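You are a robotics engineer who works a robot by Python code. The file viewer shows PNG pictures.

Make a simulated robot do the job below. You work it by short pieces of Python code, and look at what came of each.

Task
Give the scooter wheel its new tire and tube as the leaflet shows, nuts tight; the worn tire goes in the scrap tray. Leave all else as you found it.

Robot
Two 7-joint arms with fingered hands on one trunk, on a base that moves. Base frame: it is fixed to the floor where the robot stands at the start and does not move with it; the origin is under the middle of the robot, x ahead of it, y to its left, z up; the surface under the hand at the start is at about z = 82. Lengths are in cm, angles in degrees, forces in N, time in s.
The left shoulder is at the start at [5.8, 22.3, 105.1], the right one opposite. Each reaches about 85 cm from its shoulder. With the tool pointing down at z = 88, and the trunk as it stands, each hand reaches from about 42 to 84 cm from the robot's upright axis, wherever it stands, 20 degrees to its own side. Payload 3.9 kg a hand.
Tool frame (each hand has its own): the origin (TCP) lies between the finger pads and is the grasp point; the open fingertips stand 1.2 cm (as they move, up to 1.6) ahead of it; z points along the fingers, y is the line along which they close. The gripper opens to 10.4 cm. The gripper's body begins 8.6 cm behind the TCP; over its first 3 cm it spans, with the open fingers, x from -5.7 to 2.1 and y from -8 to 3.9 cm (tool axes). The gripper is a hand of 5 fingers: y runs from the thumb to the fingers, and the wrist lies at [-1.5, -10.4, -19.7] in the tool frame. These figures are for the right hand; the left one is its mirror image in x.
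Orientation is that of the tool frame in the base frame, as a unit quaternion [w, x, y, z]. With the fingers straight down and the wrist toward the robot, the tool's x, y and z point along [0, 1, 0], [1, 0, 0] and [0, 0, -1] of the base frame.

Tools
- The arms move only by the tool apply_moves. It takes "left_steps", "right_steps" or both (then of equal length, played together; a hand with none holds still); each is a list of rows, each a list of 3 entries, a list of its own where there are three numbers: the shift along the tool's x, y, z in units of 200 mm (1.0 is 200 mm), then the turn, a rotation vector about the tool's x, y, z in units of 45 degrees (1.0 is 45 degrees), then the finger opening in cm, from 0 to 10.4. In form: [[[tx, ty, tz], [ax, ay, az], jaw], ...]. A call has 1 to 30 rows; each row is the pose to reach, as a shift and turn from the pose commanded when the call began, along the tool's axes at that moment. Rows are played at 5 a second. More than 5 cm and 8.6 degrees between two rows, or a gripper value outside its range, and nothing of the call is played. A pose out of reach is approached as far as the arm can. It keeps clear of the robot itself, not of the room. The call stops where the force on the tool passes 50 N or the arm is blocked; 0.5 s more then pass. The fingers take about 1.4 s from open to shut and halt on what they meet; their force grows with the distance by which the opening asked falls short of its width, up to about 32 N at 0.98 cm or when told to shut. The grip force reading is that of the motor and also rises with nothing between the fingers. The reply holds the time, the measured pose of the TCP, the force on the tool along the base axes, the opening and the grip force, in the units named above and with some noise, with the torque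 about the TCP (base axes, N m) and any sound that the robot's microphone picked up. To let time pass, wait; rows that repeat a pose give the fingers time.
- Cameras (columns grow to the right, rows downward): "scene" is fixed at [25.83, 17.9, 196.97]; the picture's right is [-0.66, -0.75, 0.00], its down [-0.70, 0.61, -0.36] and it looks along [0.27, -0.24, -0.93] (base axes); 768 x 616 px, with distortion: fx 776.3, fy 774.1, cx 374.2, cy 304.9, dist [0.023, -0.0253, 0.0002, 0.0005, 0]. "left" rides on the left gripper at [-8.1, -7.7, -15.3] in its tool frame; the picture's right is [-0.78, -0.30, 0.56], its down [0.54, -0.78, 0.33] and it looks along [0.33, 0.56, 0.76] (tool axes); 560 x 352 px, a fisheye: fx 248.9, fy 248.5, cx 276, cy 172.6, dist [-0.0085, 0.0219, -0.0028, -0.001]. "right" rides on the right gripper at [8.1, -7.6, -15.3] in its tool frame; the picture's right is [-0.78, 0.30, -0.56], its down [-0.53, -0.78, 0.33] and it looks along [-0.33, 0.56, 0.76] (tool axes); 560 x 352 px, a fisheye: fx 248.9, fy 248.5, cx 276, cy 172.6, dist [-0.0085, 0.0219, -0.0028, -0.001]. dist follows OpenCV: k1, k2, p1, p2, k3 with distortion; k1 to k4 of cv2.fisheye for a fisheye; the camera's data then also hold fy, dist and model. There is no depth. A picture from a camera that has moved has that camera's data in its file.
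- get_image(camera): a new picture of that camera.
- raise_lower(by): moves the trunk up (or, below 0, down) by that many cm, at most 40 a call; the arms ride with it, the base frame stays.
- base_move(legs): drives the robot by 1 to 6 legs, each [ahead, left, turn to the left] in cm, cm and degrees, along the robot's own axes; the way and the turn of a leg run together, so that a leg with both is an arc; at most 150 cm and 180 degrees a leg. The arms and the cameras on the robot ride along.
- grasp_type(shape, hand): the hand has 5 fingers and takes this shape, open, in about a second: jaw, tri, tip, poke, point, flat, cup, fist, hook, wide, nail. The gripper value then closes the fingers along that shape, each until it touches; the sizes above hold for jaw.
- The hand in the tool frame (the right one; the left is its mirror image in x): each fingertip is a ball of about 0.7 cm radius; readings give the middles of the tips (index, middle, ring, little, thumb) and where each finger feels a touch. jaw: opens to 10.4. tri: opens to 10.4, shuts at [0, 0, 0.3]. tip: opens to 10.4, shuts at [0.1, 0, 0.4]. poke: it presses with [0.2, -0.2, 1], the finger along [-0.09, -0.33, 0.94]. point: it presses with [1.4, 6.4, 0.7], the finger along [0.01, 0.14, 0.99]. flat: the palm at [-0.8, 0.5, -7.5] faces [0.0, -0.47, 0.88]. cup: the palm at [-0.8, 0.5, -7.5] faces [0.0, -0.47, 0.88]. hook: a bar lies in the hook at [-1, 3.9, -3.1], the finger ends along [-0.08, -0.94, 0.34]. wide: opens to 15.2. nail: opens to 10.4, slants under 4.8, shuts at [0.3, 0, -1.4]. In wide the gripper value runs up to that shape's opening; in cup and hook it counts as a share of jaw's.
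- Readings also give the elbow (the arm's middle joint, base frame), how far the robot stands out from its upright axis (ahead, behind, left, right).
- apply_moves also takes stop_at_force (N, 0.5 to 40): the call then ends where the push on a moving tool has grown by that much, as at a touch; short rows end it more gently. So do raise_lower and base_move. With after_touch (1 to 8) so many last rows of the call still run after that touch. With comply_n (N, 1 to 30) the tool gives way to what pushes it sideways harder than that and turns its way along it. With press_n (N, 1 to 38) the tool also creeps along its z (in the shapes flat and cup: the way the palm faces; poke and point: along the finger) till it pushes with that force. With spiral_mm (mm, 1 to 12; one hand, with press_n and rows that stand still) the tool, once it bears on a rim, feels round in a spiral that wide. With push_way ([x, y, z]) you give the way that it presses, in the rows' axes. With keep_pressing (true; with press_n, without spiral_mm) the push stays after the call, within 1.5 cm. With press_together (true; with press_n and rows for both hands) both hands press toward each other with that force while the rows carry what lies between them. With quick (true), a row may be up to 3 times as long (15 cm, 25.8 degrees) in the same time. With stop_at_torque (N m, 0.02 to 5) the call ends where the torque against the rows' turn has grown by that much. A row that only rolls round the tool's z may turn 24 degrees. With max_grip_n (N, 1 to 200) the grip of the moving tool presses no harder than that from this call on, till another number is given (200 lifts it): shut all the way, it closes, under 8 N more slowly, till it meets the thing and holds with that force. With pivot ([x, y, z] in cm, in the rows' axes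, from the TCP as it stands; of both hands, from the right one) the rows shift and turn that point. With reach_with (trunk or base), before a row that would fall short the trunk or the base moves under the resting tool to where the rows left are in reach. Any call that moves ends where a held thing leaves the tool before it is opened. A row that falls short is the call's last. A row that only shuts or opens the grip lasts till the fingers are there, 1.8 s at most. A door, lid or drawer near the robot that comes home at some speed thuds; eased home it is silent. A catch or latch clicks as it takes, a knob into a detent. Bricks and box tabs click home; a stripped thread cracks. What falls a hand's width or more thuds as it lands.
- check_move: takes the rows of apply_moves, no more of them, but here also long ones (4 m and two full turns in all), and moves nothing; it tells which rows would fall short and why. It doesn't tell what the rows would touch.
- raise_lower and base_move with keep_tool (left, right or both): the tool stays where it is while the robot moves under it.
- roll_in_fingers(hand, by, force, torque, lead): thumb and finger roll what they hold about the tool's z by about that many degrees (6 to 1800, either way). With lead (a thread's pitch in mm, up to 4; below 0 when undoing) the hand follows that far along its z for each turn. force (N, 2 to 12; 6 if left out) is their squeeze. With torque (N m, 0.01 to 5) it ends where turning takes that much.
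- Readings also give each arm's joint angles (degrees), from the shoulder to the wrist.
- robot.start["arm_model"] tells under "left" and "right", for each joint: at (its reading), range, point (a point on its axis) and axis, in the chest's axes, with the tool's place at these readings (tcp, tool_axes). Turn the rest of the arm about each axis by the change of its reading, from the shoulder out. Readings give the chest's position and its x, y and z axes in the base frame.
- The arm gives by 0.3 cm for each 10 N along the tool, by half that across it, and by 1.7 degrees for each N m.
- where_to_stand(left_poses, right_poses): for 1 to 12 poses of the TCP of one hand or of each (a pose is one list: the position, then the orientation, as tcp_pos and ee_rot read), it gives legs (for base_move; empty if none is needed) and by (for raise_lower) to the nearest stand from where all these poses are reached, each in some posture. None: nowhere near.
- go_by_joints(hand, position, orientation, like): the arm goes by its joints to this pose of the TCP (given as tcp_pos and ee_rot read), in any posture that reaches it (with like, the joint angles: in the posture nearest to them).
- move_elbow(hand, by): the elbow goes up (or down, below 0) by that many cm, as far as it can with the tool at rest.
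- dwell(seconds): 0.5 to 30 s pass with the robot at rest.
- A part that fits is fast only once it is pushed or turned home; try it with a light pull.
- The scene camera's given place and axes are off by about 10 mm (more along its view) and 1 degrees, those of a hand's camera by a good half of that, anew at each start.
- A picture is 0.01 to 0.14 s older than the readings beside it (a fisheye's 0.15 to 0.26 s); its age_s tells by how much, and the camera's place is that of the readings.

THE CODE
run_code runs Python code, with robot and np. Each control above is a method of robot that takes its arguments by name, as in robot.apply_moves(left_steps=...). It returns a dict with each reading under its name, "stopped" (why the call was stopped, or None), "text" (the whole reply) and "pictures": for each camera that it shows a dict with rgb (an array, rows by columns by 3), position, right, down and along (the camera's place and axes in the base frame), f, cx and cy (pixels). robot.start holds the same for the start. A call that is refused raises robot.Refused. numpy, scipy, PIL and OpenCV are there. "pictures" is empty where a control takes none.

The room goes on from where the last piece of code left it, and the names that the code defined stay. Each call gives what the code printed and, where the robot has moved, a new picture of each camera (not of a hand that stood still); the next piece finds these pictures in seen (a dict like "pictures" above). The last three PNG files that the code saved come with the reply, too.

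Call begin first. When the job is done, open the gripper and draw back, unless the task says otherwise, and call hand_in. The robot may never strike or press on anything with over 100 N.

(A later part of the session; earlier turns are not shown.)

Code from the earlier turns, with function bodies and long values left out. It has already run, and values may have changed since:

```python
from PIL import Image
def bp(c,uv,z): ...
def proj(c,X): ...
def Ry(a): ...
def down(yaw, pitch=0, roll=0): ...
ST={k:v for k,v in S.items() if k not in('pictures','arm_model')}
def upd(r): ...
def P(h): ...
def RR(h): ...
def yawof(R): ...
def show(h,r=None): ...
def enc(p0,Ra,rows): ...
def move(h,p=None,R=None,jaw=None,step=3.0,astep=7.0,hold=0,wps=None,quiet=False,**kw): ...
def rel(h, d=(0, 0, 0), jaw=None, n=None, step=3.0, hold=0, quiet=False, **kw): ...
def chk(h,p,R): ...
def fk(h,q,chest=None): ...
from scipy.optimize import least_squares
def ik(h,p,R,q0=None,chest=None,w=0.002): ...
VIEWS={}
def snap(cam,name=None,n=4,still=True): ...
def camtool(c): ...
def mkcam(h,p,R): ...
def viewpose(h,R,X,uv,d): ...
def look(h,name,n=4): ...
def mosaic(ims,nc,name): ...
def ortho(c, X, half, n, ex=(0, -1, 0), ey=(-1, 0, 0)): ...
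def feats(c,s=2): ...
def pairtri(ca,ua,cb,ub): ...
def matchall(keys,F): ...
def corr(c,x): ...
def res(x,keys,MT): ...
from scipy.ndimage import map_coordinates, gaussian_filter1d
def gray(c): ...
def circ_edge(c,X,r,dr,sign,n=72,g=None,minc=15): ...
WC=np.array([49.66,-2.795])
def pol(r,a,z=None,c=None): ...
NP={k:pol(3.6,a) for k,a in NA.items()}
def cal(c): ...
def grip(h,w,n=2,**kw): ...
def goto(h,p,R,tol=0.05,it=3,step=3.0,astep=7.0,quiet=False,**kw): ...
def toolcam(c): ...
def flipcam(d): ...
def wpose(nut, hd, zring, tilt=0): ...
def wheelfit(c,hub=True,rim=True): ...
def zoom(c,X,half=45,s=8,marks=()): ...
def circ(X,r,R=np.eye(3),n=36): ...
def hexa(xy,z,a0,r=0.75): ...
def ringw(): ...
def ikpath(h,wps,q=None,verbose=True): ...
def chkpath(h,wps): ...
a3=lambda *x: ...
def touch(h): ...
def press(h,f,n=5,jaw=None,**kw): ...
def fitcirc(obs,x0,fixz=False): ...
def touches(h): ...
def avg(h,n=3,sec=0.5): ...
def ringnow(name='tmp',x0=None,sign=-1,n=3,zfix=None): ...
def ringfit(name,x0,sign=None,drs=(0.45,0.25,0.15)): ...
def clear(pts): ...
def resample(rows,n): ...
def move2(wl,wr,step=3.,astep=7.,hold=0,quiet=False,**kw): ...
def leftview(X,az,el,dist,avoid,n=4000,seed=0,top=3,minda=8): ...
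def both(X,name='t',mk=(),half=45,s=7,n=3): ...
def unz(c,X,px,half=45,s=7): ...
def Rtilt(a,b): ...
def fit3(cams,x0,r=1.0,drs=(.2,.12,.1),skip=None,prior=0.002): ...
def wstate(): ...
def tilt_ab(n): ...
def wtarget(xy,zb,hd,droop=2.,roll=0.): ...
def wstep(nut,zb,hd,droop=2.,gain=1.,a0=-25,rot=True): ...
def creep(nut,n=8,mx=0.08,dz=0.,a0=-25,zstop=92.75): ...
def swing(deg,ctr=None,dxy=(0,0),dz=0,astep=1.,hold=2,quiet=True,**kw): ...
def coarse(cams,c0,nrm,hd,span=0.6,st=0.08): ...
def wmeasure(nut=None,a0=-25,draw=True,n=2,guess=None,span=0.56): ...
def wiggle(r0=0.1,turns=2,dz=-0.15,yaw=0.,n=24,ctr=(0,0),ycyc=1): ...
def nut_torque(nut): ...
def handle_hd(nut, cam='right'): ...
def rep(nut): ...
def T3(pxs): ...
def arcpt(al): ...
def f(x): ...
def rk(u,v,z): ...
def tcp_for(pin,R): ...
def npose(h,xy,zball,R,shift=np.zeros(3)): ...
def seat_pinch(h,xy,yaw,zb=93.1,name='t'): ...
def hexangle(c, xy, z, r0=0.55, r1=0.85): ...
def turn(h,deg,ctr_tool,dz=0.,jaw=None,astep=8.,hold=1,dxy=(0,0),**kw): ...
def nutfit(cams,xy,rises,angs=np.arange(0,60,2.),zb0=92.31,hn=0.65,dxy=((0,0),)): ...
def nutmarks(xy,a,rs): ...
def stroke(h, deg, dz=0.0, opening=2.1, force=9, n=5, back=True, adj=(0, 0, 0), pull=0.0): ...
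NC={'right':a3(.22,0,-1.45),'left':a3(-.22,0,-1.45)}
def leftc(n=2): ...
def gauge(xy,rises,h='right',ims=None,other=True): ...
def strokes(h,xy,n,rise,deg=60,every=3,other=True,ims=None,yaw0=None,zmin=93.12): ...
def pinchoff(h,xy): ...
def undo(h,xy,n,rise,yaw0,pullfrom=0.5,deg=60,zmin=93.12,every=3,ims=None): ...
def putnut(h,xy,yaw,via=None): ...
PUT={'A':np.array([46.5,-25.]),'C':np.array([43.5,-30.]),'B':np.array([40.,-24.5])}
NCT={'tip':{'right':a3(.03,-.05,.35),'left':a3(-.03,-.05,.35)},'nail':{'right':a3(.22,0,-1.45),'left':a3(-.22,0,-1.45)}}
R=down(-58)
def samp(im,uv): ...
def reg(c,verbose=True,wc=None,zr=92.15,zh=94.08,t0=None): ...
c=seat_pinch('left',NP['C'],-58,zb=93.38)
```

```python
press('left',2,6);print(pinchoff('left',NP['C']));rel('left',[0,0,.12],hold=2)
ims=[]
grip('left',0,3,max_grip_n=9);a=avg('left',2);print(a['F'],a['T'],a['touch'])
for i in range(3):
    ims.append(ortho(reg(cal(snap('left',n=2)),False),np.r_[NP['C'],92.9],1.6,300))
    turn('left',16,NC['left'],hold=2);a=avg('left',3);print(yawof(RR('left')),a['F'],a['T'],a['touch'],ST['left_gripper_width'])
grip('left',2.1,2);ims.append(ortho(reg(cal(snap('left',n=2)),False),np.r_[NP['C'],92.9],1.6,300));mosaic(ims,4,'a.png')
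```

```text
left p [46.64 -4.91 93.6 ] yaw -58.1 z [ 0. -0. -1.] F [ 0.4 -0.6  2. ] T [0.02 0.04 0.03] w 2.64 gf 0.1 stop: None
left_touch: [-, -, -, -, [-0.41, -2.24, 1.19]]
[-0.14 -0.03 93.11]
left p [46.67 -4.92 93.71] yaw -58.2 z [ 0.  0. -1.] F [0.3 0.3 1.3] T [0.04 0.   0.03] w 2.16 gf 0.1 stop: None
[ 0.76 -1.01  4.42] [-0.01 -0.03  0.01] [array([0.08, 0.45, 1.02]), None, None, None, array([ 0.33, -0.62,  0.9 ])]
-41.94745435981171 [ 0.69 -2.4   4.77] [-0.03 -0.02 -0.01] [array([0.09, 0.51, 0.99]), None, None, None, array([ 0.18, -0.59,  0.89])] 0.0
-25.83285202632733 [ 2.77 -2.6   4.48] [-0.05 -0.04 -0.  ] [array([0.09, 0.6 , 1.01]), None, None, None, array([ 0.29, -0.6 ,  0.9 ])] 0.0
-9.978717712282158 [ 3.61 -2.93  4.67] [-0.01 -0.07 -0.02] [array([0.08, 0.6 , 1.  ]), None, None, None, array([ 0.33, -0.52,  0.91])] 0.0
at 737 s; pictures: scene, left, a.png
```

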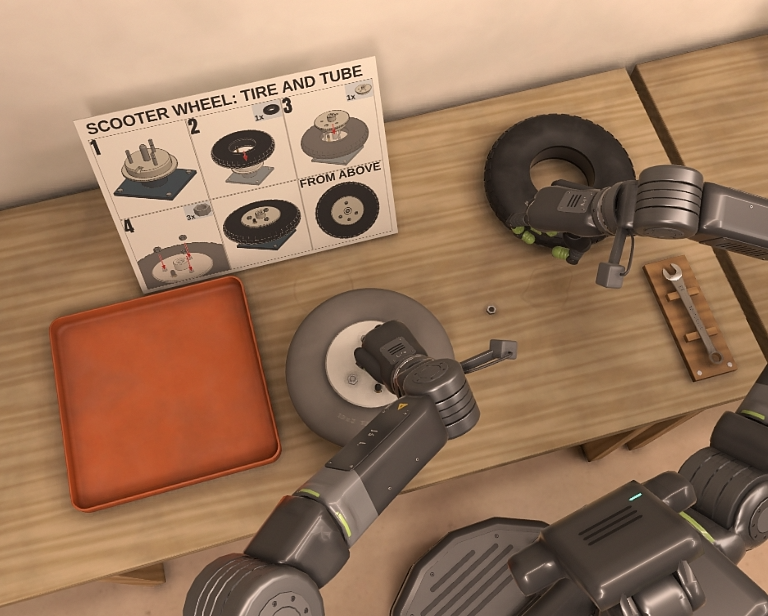

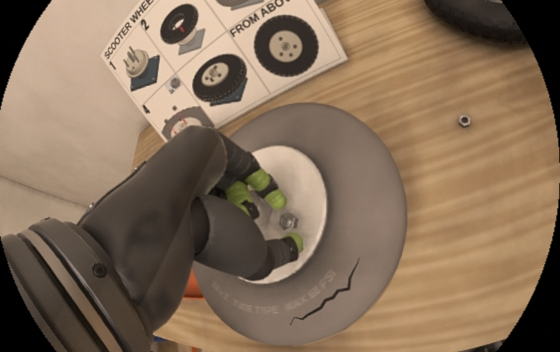

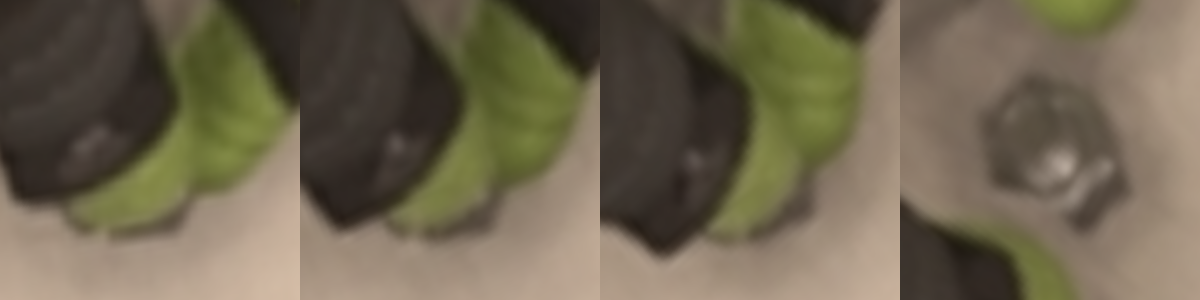

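```python
rel('left',[0,0,5.5],step=1.5)
upd(robot.grasp_type(shape='nail',hand='left'));grip('left',2.4,3);NC['left']=NCT['nail']['left'];print(ST['left_fingertips'])
R=down(-40);move('left',npose('left',NP['B'],99,R),R)
c=seat_pinch('left',NP['B'],-40,zb=93.2)
press('left',2,5);print(pinchoff('left',NP['B']));rel('left',[0,0,.12],hold=2)
ims=[]
def nutpic(h,xy,z=92.9): 
    c=reg(cal(snap(h,n=2)),False);return ortho(c,np.r_[xy,z],1.6,240)
ims.append(nutpic('left',NP['B']))
for k in range(2):
    i=stroke('left',50);print(i,pinchoff('left',NP['B']));ims.append(nutpic('left',NP['B']))
    if i['stop']: break
mosaic(ims,4,'a.png')
```

```text
left p [46.82 -5.09 99.15] yaw -10.1 z [ 0.    0.01 -1.  ] F [-0.4  0.1  0.2] T [0.   0.   0.02] w 2.21 gf 0.1 stop: None
[[-0.31, 1.88, -1.35], [0.81, -0.44, -4.62], [2.49, -0.64, -5.49], [3.63, -0.73, -6.23], [-0.39, -2.0, -1.5]]
left p [49.38  0.91 97.39] yaw -39.6 z [ 0.01 -0.   -1.  ] F [ 0.6  0.1 -0.3] T [ 0.01  0.01 -0.03] w 2.36 gf 0.0 stop: None
pinch to go [ 0.05  0.2  -0.05] shift [-0.06  0.04 -0.15] [0.22, 0.44, 0.3]
left p [49.54  0.83 91.71] yaw -40.0 z [ 0.  0. -1.] F [0.7 0.  1.5] T [-0.01 -0.01 -0.02] w 2.37 gf 0.1 stop: None
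left_touch: [[-0.56, 1.58, -0.72], -, -, -, [-0.19, -1.89, -0.68]]
[-0.07 -0.01 93.  ]
left p [49.56  0.79 91.75] yaw -40.0 z [ 0.  0. -1.] F [-0.1  0.4  1. ] T [ 0.    0.   -0.01] w 2.46 gf 0.1 stop: None
{'F': array([3.27, 0.11, 1.61]), 'w': 0.9, 't': [array([ 0.01,  0.62, -0.84]), None, None, None, array([-0.23, -0.76, -1.12])], 'stop': None} [-0.    0.06 93.07]
{'F': array([3.71, 2.28, 2.77]), 'w': 0.89, 't': [array([-0.01,  0.6 , -0.8 ]), None, None, None, array([-0.18, -0.75, -0.98])], 'stop': None} [-0.04 -0.16 92.98]
at 764 s; pictures: scene, left, a.png
```

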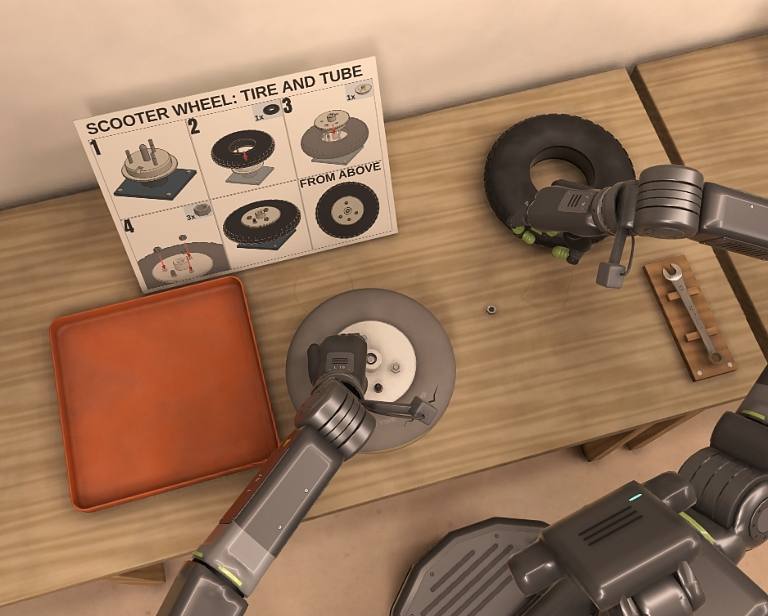

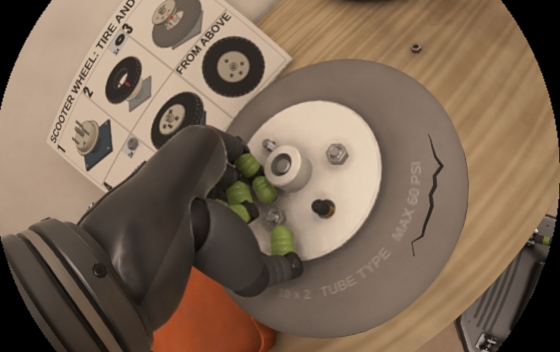

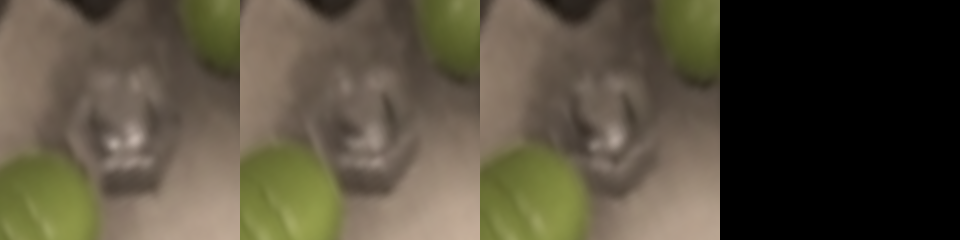

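```python
def undo(h,xy,n,rise,yaw0,pullfrom=0.36,deg=50,zmin=93.08,every=3,ims=None):
    for k in range(n):
        if rise<pullfrom:
            i=stroke(h,deg);rise+=0.125/6
            if i['stop']: print('STOP',i);return rise,'stop'
        else:
            i=stroke(h,deg,back=False);rise+=0.125/6
            if i['stop']: print('STOP',i);return rise,'stop'
            r=rel(h,[0,0,.35],n=2,hold=2,quiet=True);Fp=np.array(ST[h+'_mean force']);print(k,'rise %.2f'%rise,'F',i['F'],'pull',Fp,'w',ST[h+'_gripper_width'],r['stopped'] or '')
            if r['stopped']: return rise,'stop'
            if Fp[2]>-1.0 and np.hypot(*Fp[:2])<1.2: return rise,'free?'
            rel(h,[0,0,-.35],n=2,quiet=True);grip(h,2.1,2);turn(h,-deg,NC[h],astep=12,quick=True)
        if k%every==every-1 or k==n-1:
            off=pinchoff(h,xy);zb=max(zmin,92.72+rise);d=np.clip(np.r_[-off[:2],zb-off[2]]*.5,-.15,.15)
            if rise<pullfrom+.03: print(k,'rise %.2f'%rise,'off',off,'F',i['F'],'w',i['w'],'tz',[None if t is None else float(round(t[2],2)) for t in (i['t'][0],i['t'][4])])
            if ims is not None: ims.append(nutpic(h,xy,92.95))
            if abs(yawof(RR(h))-yaw0)>1.5: turn(h,yaw0-yawof(RR(h)),NC[h],dz=d[2],dxy=d[:2])
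            elif np.linalg.norm(d)>.04: rel(h,d,quiet=True)
    return rise,'more'
ims=[];riseB,st=undo('left',NP['B'],28,0.04,-40,ims=ims);print(riseB,st);mosaic(ims,5,'a.png')
```

```text
2 rise 0.10 off [ 0.03 -0.1  92.97] F [2.5  1.33 2.32] w 0.92 tz [-0.88, -1.24]
5 rise 0.17 off [-0.04 -0.05 93.04] F [ 4.92 -0.84  0.1 ] w 0.83 tz [-0.98, -1.15]
8 rise 0.23 off [-0.11 -0.09 92.93] F [ 2.97 -0.81  0.83] w 0.93 tz [-1.13, -1.11]
11 rise 0.29 off [ 0.19  0.09 93.33] F [ 1.7  -1.56  0.55] w 0.68 tz [-1.18, -1.28]
14 rise 0.35 off [-0.05 -0.2  93.07] F [ 3.96 -0.74  1.22] w 0.82 tz [-1.44, -1.47]
16 rise 0.39 F [2.85 0.58 0.08] pull [ 3.32 -1.18 -3.47] w 0.86 
17 rise 0.41 F [ 2.47 -0.06  0.53] pull [ 4.14 -0.43 -3.38] w 0.71 
18 rise 0.44 F [ 2.83 -1.58  0.32] pull [ 3.64 -0.92 -4.06] w 0.89 
19 rise 0.46 F [ 4.4  -4.02  0.06] pull [ 3.91 -4.16 -3.  ] w 0.85 
20 rise 0.48 F [3.07 0.55 0.3 ] pull [ 3.95 -0.49 -2.48] w 0.82 
21 rise 0.50 F [ 4.77 -6.    0.25] pull [ 7.63 -7.08 -6.34] w 0.61 
22 rise 0.52 F [ 6.44 -4.55 -0.06] pull [ 6.45 -5.72 -5.49] w 0.7 
23 rise 0.54 F [ 4.4  -0.77  1.2 ] pull [ 5.09 -2.23 -3.26] w 0.78 
24 rise 0.56 F [ 4.85 -5.58  0.09] pull [ 5.49 -6.9  -3.77] w 0.58 
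25 rise 0.58 F [ 4.3  -1.05 -0.12] pull [ 3.64 -0.88 -1.59] w 0.72 
26 rise 0.60 F [3.01 0.12 0.85] pull [ 3.14 -1.62 -3.8 ] w 0.73 
27 rise 0.62 F [ 5.35 -5.19 -0.08] pull [ 6.69 -5.26 -3.66] w 0.75 
0.6233333333333334 more
at 962 s; pictures: scene, a.png
```

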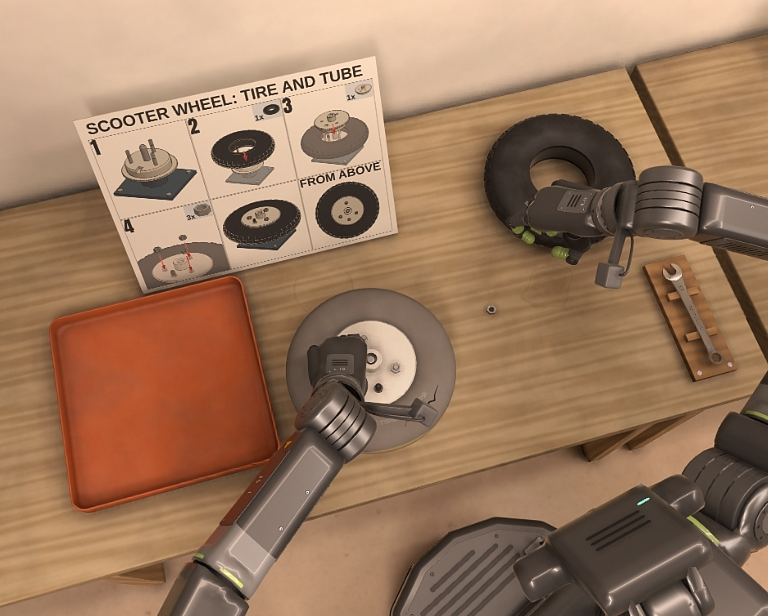

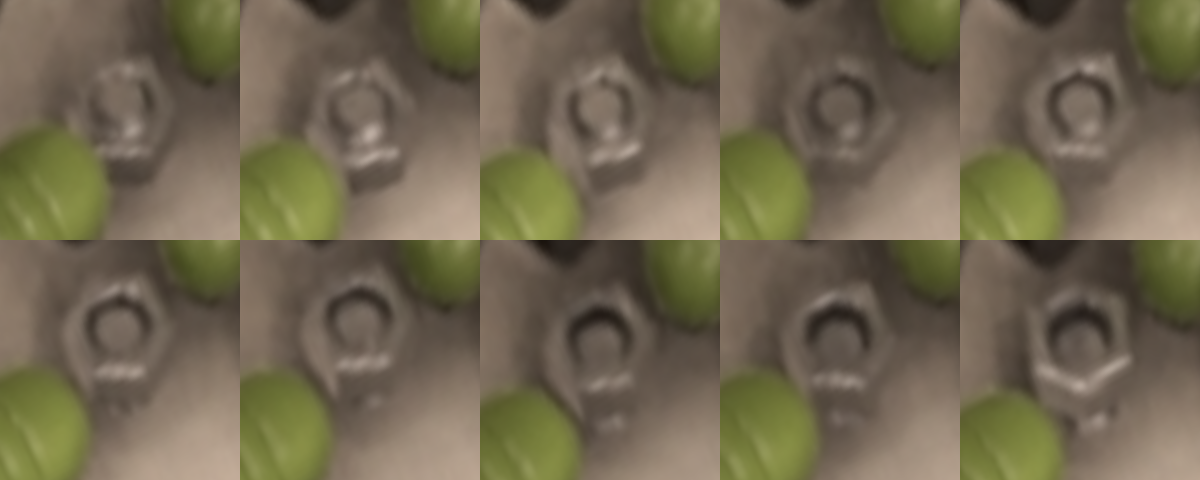

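```python
ims=[];riseB,st=undo('left',NP['B']+[.08,-.06],14,0.42,-40,ims=ims);print(riseB,st)
if ims: mosaic(ims,5,'a.png')
```

```text
0 rise 0.44 F [2.96 1.03 0.  ] pull [ 4.16 -0.03 -4.48] w 0.81 
1 rise 0.46 F [ 2.57 -1.07  1.01] pull [ 2.66 -1.93 -4.21] w 0.77 
2 rise 0.48 F [ 1.28 -1.25  0.9 ] pull [ 0.56 -0.54 -4.61] w 0.91 
3 rise 0.50 F [ 4.17 -4.52 -0.08] pull [ 6.09 -7.14 -1.5 ] w 0.64 
4 rise 0.52 F [2.81 0.52 0.52] pull [ 1.52  0.13 -0.52] w 0.91 
5 rise 0.55 F [ 3.36 -0.25  0.47] pull [ 3.19 -0.27 -0.7 ] w 0.83 
6 rise 0.57 F [3.19 0.83 0.17] pull [ 1.02  0.27 -0.9 ] w 0.79 
0.5658333333333334 free?
at 1014 s; pictures: scene, left, a.png
```

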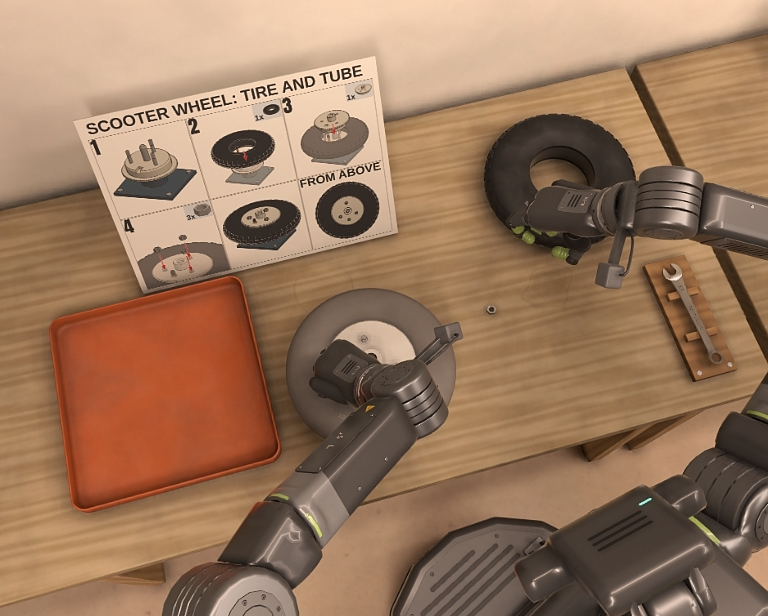

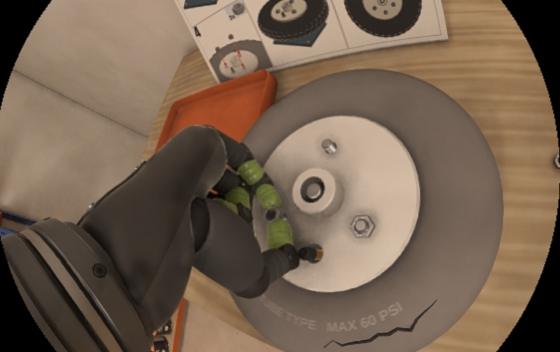

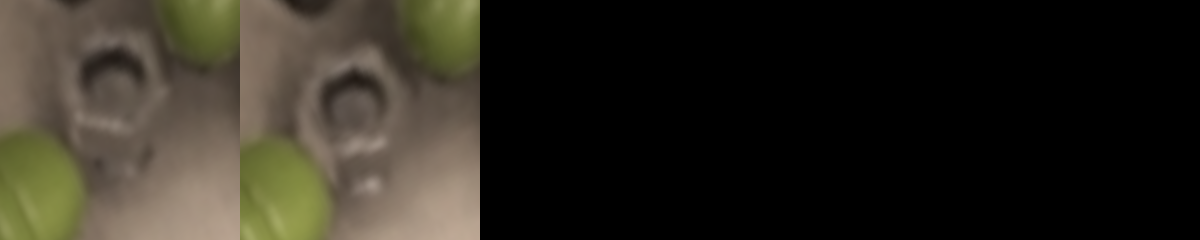

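```python
r=rel('left',[0.05,0,1.3],step=.25,hold=1,stop_at_force=3,max_grip_n=6);print(touch('left'))
c=cal(snap('left',n=2));Image.fromarray(zoom(c,np.r_[NP['B'],94],35,7)).save('b.png')
if not r['stopped']:
    rel('left',[0,0,2.2],step=1,quiet=True)
    move('right',a3(53,-36,104),down(20));print(ST['right_joint angles'])
    putnut('left',PUT['B'],-55,via=[(a3(46,-8,96),down(-25))]);print(ST['left_joint angles'])
```

```text
left p [49.39  1.04 93.4 ] yaw 9.8 z [-0.01  0.   -1.  ] F [ 0.9 -0.4 -0.2] T [-0.04  0.    0.01] w 0.84 gf 6.2 stop: None
left_touch: [[-0.3, 0.49, -1.38], -, -, -, [-0.28, -0.83, -1.53]]
right p [ 52.63 -36.15 103.68] yaw 20.2 z [-0.    0.01 -1.  ] F [ 0.7  0.2 -0.3] T [-0.03  0.    0.01] w 2.63 gf 0.1 stop: None
[143.7, 67.9, -107.2, 93.5, 103.7, -74.3, 6.1]
left p [ 40.24 -24.37  81.22] yaw -55.2 z [-0. -0. -1.] F [-0.2  0.9  3. ] T [0.02 0.   0.  ] w 0.89 gf 6.2 stop: None
left_touch: [[-0.34, 0.51, -1.45], -, -, -, [-0.22, -0.77, -1.31]]
[104.5, -8.4, -87.9, 91.7, 65.5, -65.9, 50.7]
at 1029 s; pictures: scene, right, left, b.png, a.png
```

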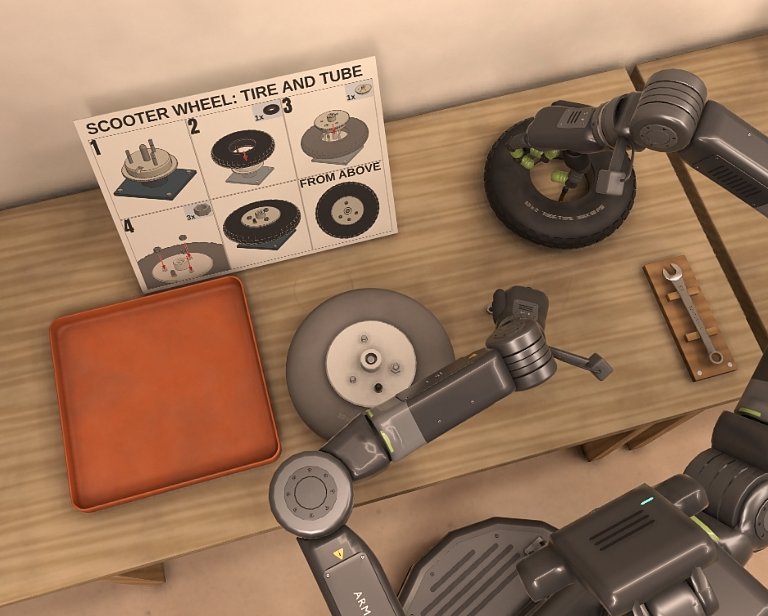

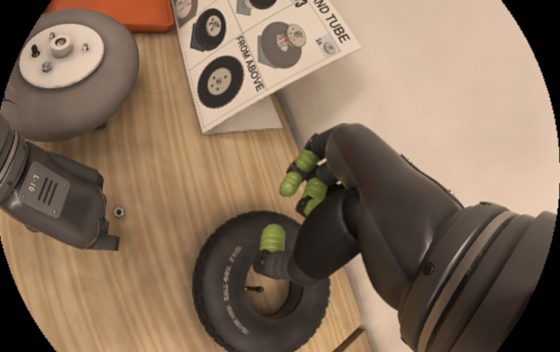

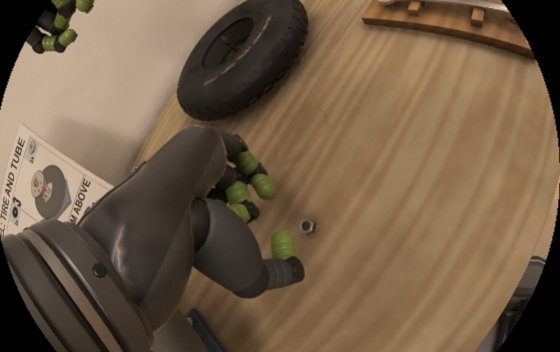

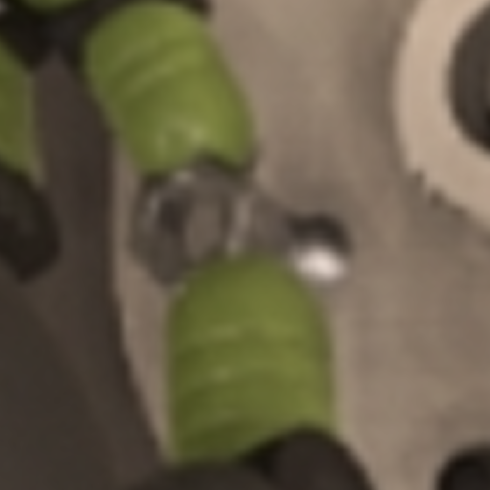

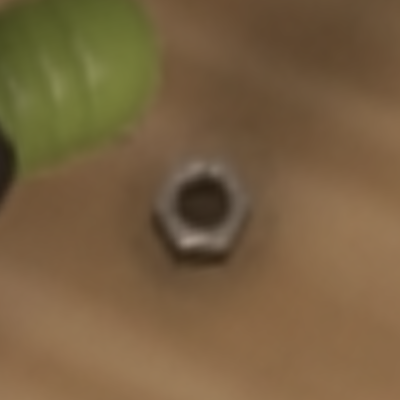

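```python
move('left',wps=[(a3(41,-24,98),down(-55)),(a3(48,0,101),down(-35)),(a3(56,22,101),down(-15))])
NC['right']=NCT['nail']['right'];grip('right',2.3,1)
R=down(-58);p=npose('right',NP['C'],99,R)
print(chkpath('right',[(a3(50,-15,100),down(-10)),(p,R),(p-[0,0,6],R),(p-[0,0,6],down(-8))])[1][:300])
move('right',wps=[(a3(50,-15,100),down(-10)),(p,R)]);print(ST['right_joint angles'])
c=seat_pinch('right',NP['C'],-58,zb=93.25);print(ST['right_joint angles'])
Image.fromarray(zoom(c,np.r_[NP['C'],93],60,5)).save('a.png')
```

```text
left p [ 55.93  22.11 100.89] yaw -14.7 z [-0. -0. -1.] F [-0.1 -1.  -0.6] T [ 0.06  0.01 -0.03] w 2.67 gf 0.0 stop: None
every row is in reach
right fingertips at the last pose, as now bent (base frame): [[48.5, -5.1, 92.9], [46.2, -5.9, 96.3], [45.6, -7.4, 97.1], [45.4, -8.5, 97.7], [44.8, -4.6, 93.0]]
right p [46.72 -5.19 97.44] yaw -57.8 z [ 0.01 -0.   -1.  ] F [-0.5 -1.1  0.3] T [ 0.03 -0.01  0.  ] w 2.38 gf 0.0 stop: None
[143.5, 8.6, -111.1, 99.2, 104.5, -100.8, 135.8]
pinch to go [-0.03  0.02  0.1 ] shift [ 0.04 -0.12 -0.11] [0.08, -0.16, -0.17]
[138.4, 7.4, -114.2, 102.9, 101.1, -96.2, 141.7]
at 1044 s; pictures: scene, right, left, a.png
```

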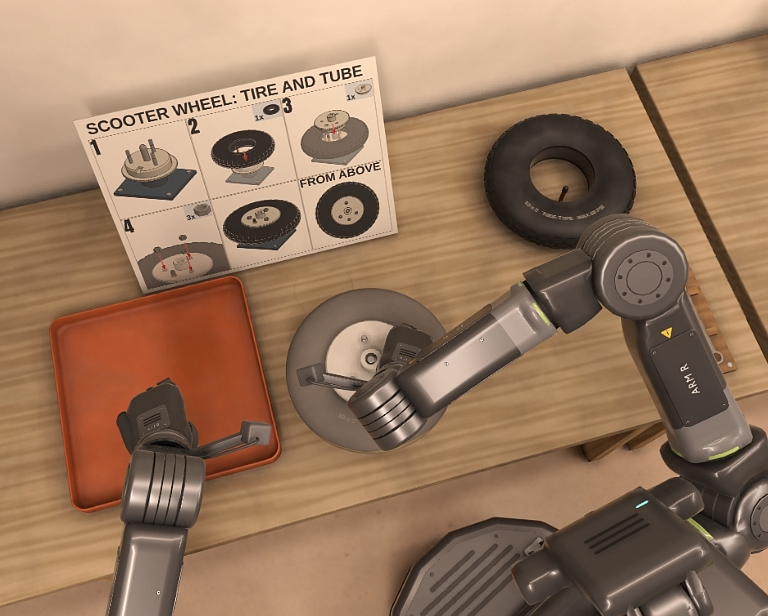

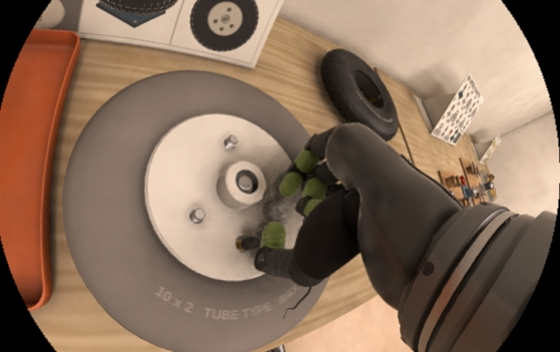

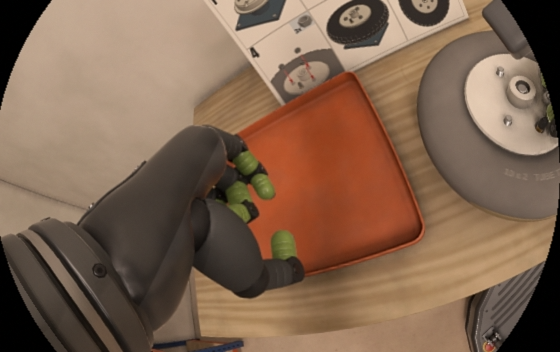

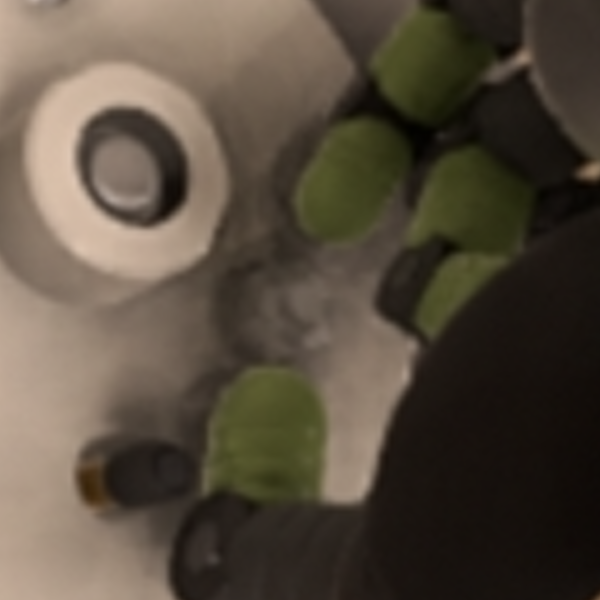

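```python
def undo(h,xy,n,rise,yaw0,pullfrom=0.36,deg=50,zmin=93.08,every=3,ims=None,inc=.017):
    for k in range(n):
        if rise<pullfrom:
            i=stroke(h,deg);rise+=inc
            if i['stop']: print('STOP',i);return rise,'stop'
        else:
            i=stroke(h,deg,back=False);rise+=inc
            if i['stop']: print('STOP',i);return rise,'stop'
            r=rel(h,[0,0,.35],n=2,hold=2,quiet=True);Fp=np.array(ST[h+'_mean force']);print(k,'rise %.2f'%rise,'F',i['F'],'pull',Fp,'w',ST[h+'_gripper_width'],r['stopped'] or '')
            if r['stopped']: return rise,'stop'
            if Fp[2]>-1.0: return rise,'free?'
            rel(h,[0,0,-.35],n=2,quiet=True);grip(h,2.1,2);turn(h,-deg,NC[h],astep=12,quick=True)
        if k%every==every-1 or k==n-1 or rise>pullfrom:
            off=pinchoff(h,xy);zb=max(zmin,92.72+rise);d=np.clip(np.r_[-off[:2],zb-off[2]]*.5,-.15,.15)
            if rise<pullfrom: print(k,'rise %.2f'%rise,'off',off,'F',i['F'],'w',i['w'],'tz',[None if t is None else float(round(t[2],2)) for t in (i['t'][0],i['t'][4])])
            if ims is not None and k%every==every-1: ims.append(nutpic(h,xy,92.95))
            if abs(yawof(RR(h))-yaw0)>1.5: turn(h,yaw0-yawof(RR(h)),NC[h],dz=d[2],dxy=d[:2])
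            elif np.linalg.norm(d)>.04: rel(h,d,quiet=True)
    return rise,'more'
turn('right',2,NC['right']);press('right',2,5);print(pinchoff('right',NP['C']));rel('right',[0,0,.12],hold=2)
ims=[];riseC,st=undo('right',NP['C'],36,0.015,-56,ims=ims,inc=.019);print(riseC,st)
if ims: mosaic(ims,6,'a.png')
```

```text
right p [46.46 -4.95 91.72] yaw -56.5 z [-0. -0. -1.] F [ 0.3 -1.1  3.1] T [ 0.01 -0.03 -0.01] w 2.3 gf 0.1 stop: None
right_touch: [[0.58, 1.42, -0.67], -, -, -, -]
[-0.07 -0.06 93.04]
right p [46.45 -4.98 91.76] yaw -55.9 z [ 0. -0. -1.] F [1.6 0.2 3.5] T [ 0.   -0.03  0.04] w 2.29 gf 0.1 stop: None
2 rise 0.07 off [ 0.02  0.12 93.17] F [ 2.18 -1.37  2.4 ] w 0.94 tz [-0.83, -1.23]
5 rise 0.13 off [ 0.05 -0.1  93.01] F [ 3.74 -0.66  1.89] w 0.96 tz [-1.16, -1.06]
8 rise 0.19 off [ 0.04 -0.22 93.14] F [ 2.33 -2.02  1.06] w 1.0 tz [-1.27, -1.29]
11 rise 0.24 off [ 0.01  0.01 93.13] F [ 0.76 -2.11  0.18] w 0.78 tz [-1.25, -1.38]
14 rise 0.30 off [-0.02  0.08 93.01] F [ 0.73 -0.44  0.27] w 1.01 tz [-1.33, -1.57]
17 rise 0.36 off [ 0.06  0.04 93.11] F [-0.57 -2.26  0.2 ] w 1.04 tz [-1.38, -1.56]
19 rise 0.40 F [ 0.7  -1.06  0.96] pull [ 0.11 -0.63 -2.55] w 0.58 
20 rise 0.41 F [-1.04 -0.28  0.36] pull [-1.64 -0.66 -3.77] w 0.93 
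21 rise 0.43 F [-1.25  2.69  0.3 ] pull [-1.63  2.08 -2.56] w 1.06 
22 rise 0.45 F [ 1.16 -1.88  0.5 ] pull [ 2.09 -1.73 -2.89] w 0.88 
23 rise 0.47 F [ 2.93 -0.61  0.42] pull [ 1.24 -0.74 -4.18] w 0.83 
24 rise 0.49 F [-0.25  1.49  0.19] pull [-1.09  0.2  -3.69] w 0.4 
25 rise 0.51 F [-0.77 -0.77  0.05] pull [-1.34  0.02 -4.08] w 0.99 
26 rise 0.53 F [-1.78  2.84  0.15] pull [-0.47  2.81 -3.98] w 0.62 
27 rise 0.55 F [-0.46  1.08  0.08] pull [-1.51  1.77 -6.02] w 0.45 
28 rise 0.57 F [1.97 2.1  0.19] pull [ 1.24  3.25 -2.97] w 0.74 
29 rise 0.59 F [1.96 0.19 0.89] pull [ 3.38  0.08 -1.27] w 0.78 
30 rise 0.60 F [-0.82 -0.62 -0.37] pull [ 0.57 -1.23 -4.22] w 1.03 
31 rise 0.62 F [ 0.73 -2.74 -0.35] pull [ 0.71 -2.99 -3.27] w 1.11 
32 rise 0.64 F [-0.68  1.44  0.18] pull [-1.39  1.97 -4.84] w 1.0 
33 rise 0.66 F [-1.67  1.94 -0.41] pull [-0.3   3.19 -4.93] w 0.35 
34 rise 0.68 F [-0.63  0.44  0.36] pull [-0.27  0.05 -0.8 ] w 1.01 
0.6800000000000003 free?
at 1286 s; pictures: scene, right, a.png
```

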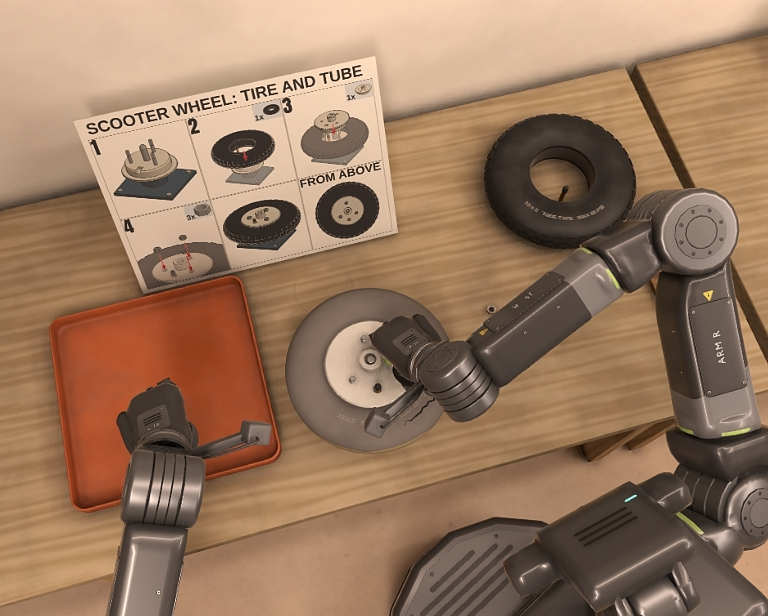

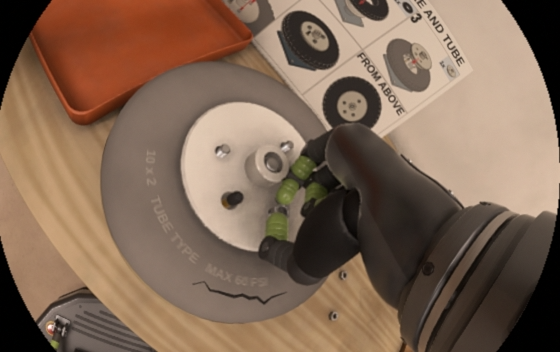

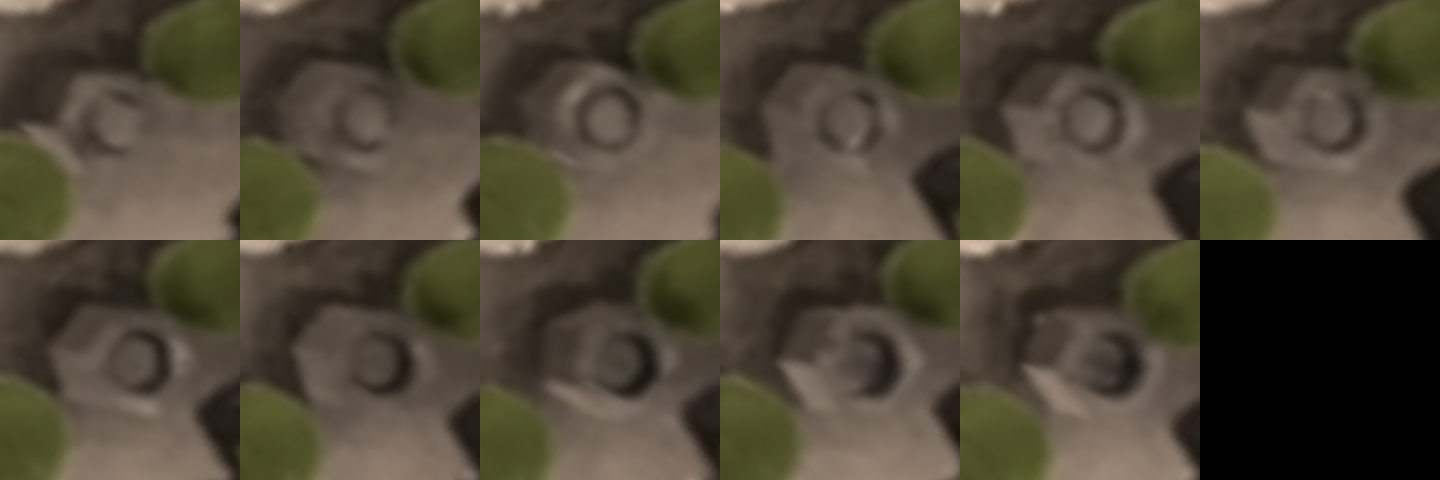

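```python
r=rel('right',[0,0,1.3],step=.25,hold=1,stop_at_force=3,max_grip_n=6);print(touch('right'))
if not r['stopped'] and ST['right_gripper_width']>.6:
    rel('right',[0,0,2.2],step=1,quiet=True)
    putnut('right',PUT['C'],15,via=[(a3(46,-16,96),down(5))]);print(ST['right_joint angles'])
```

```text
right p [46.63 -4.9  93.13] yaw -6.1 z [-0.04 -0.02 -1.  ] F [-0.1 -0.4  0.5] T [ 0.02 -0.01 -0.02] w 0.15 gf 0.0 stop: stopped in row 5 (right hand): the held thing left the tool; the commanded pose is now the measured one
no touch
at 1287 s; pictures: scene, right
```

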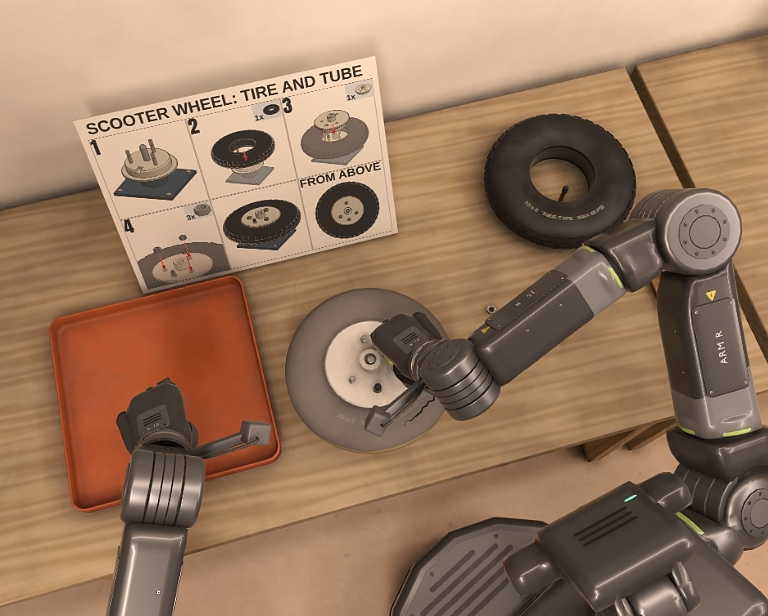

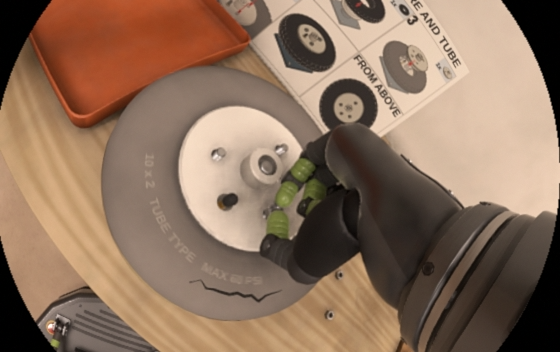

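```python
grip('right',2.3,2)
R=down(-30);move('right',npose('right',NP['C'],96,R),R,step=1,hold=3)
c=reg(cal(snap('right')));cl=reg(cal(snap('left')))
mosaic([zoom(c,np.r_[NP['C'],93],25,10,nutmarks(NP['C'],0,.45)),zoom(cl,np.r_[NP['C'],93],25,10)],2,'a.png')
```

```text
right p [46.63 -5.14 94.41] yaw -30.0 z [ 0.  0. -1.] F [ 0.4 -0.1  0.1] T [0.02 0.03 0.02] w 2.19 gf 0.0 stop: None
reg right [ 0.13 -0.1   0.01] 36 78
reg left [-0.13 -0.04 -0.25] 36 59
at 1290 s; pictures: scene, right, a.png
```

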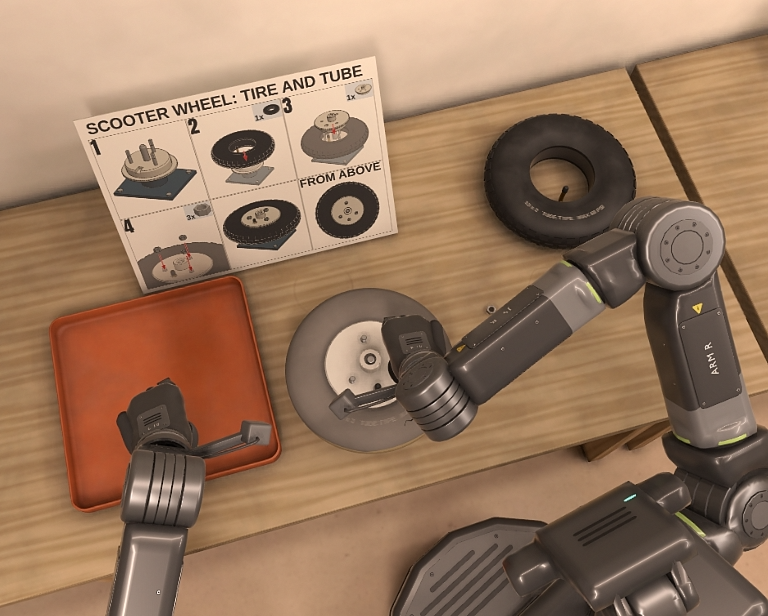

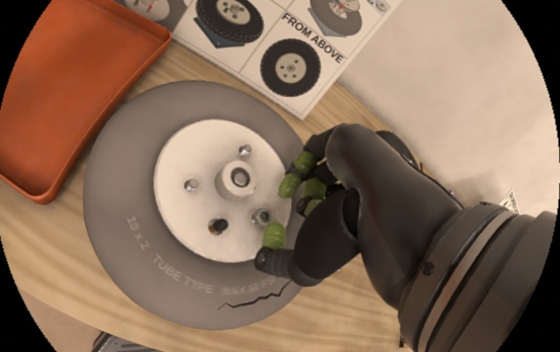

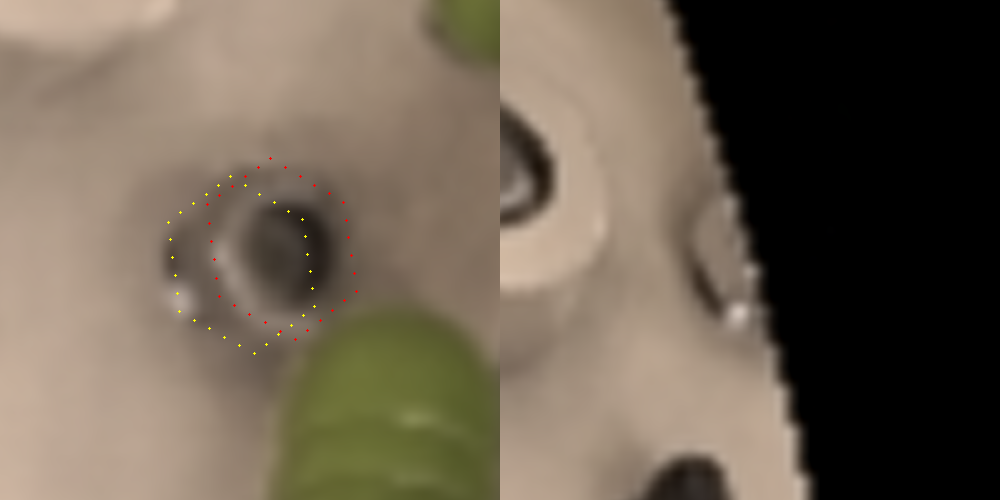

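```python
c=seat_pinch('right',NP['C'],-56,zb=93.15)
riseC,st=undo('right',NP['C'],12,0.42,-56,inc=.002);print(riseC,st)
if st=='free?':
    r=rel('right',[0,0,.4],n=2,hold=3);print(ST['right_mean force'],touch('right'))
```

```text
pinch to go [-0.04 -0.1  -0.08] shift [-0.05 -0.29 -0.1 ] [-0.23, 0.18, 0.24]
0 rise 0.42 F [-0.62  1.76  1.06] pull [-0.07  2.23 -2.7 ] w 0.62 
1 rise 0.42 F [1.05 3.49 0.54] pull [ 2.15  5.14 -0.55] w 0.51 
0.424 free?
right p [46.78 -4.97 92.59] yaw -5.9 z [-0. -0. -1.] F [0.  0.3 1.1] T [0.   0.02 0.01] w 0.0 gf 6.8 stop: stopped in row 4 (right hand): the held thing left the tool; the commanded pose is now the measured one
[-0.84, 0.07, 0.45] no touch
at 1309 s; pictures: scene, right
```

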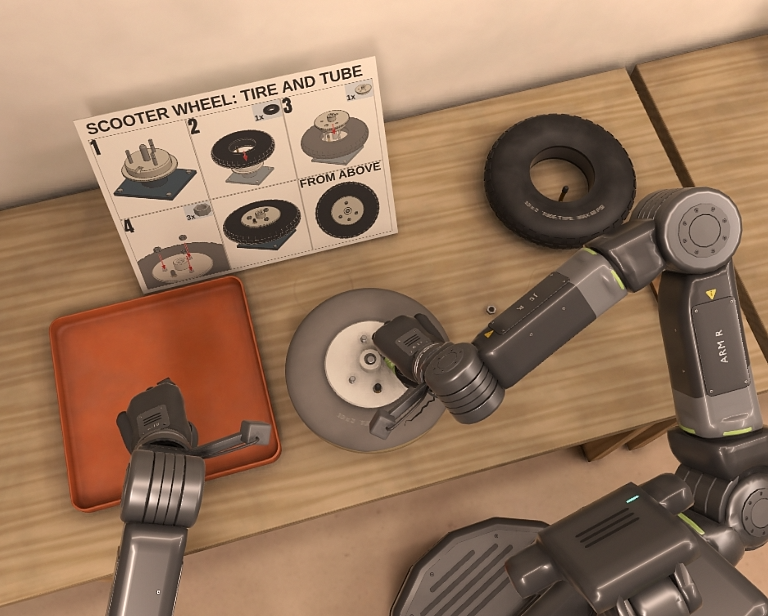

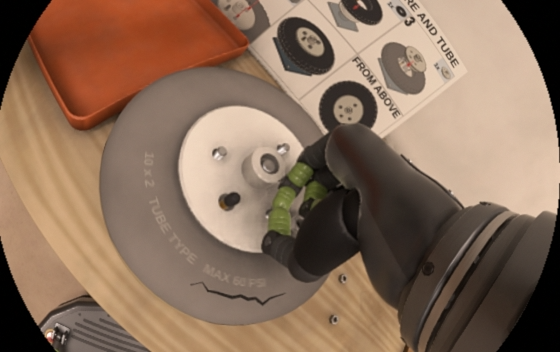

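```python
grip('right',2.3,2)
R=down(-30);move('right',npose('right',NP['C'],95.5,R),R,step=1,hold=3)
move('left',wps=[(a3(60,17,99),down(-45,10,0))],hold=2)
c=reg(cal(snap('right')));cl=reg(cal(snap('left')))
mosaic([zoom(c,np.r_[NP['C'],93],25,10,nutmarks(NP['C'],0,.45)),zoom(cl,np.r_[NP['C'],93],25,10,nutmarks(NP['C'],0,.45))],2,'a.png')
```

```text
right p [46.53 -5.06 94.09] yaw -29.9 z [ 0. -0. -1.] F [ 0.3 -1.   0. ] T [0.01 0.   0.  ] w 2.16 gf 0.0 stop: None
left p [59.93 16.61 99.13] yaw -45.0 z [ 0.12 -0.12 -0.98] F [ 0.4 -0.1 -0.5] T [-0.01 -0.02 -0.05] w 2.67 gf 0.0 stop: None
reg right [-0.02 -0.05 -0.09] 36 71
reg left [-0.07 -0.01 -0.22] 36 83
at 1314 s; pictures: scene, right, left, a.png
```

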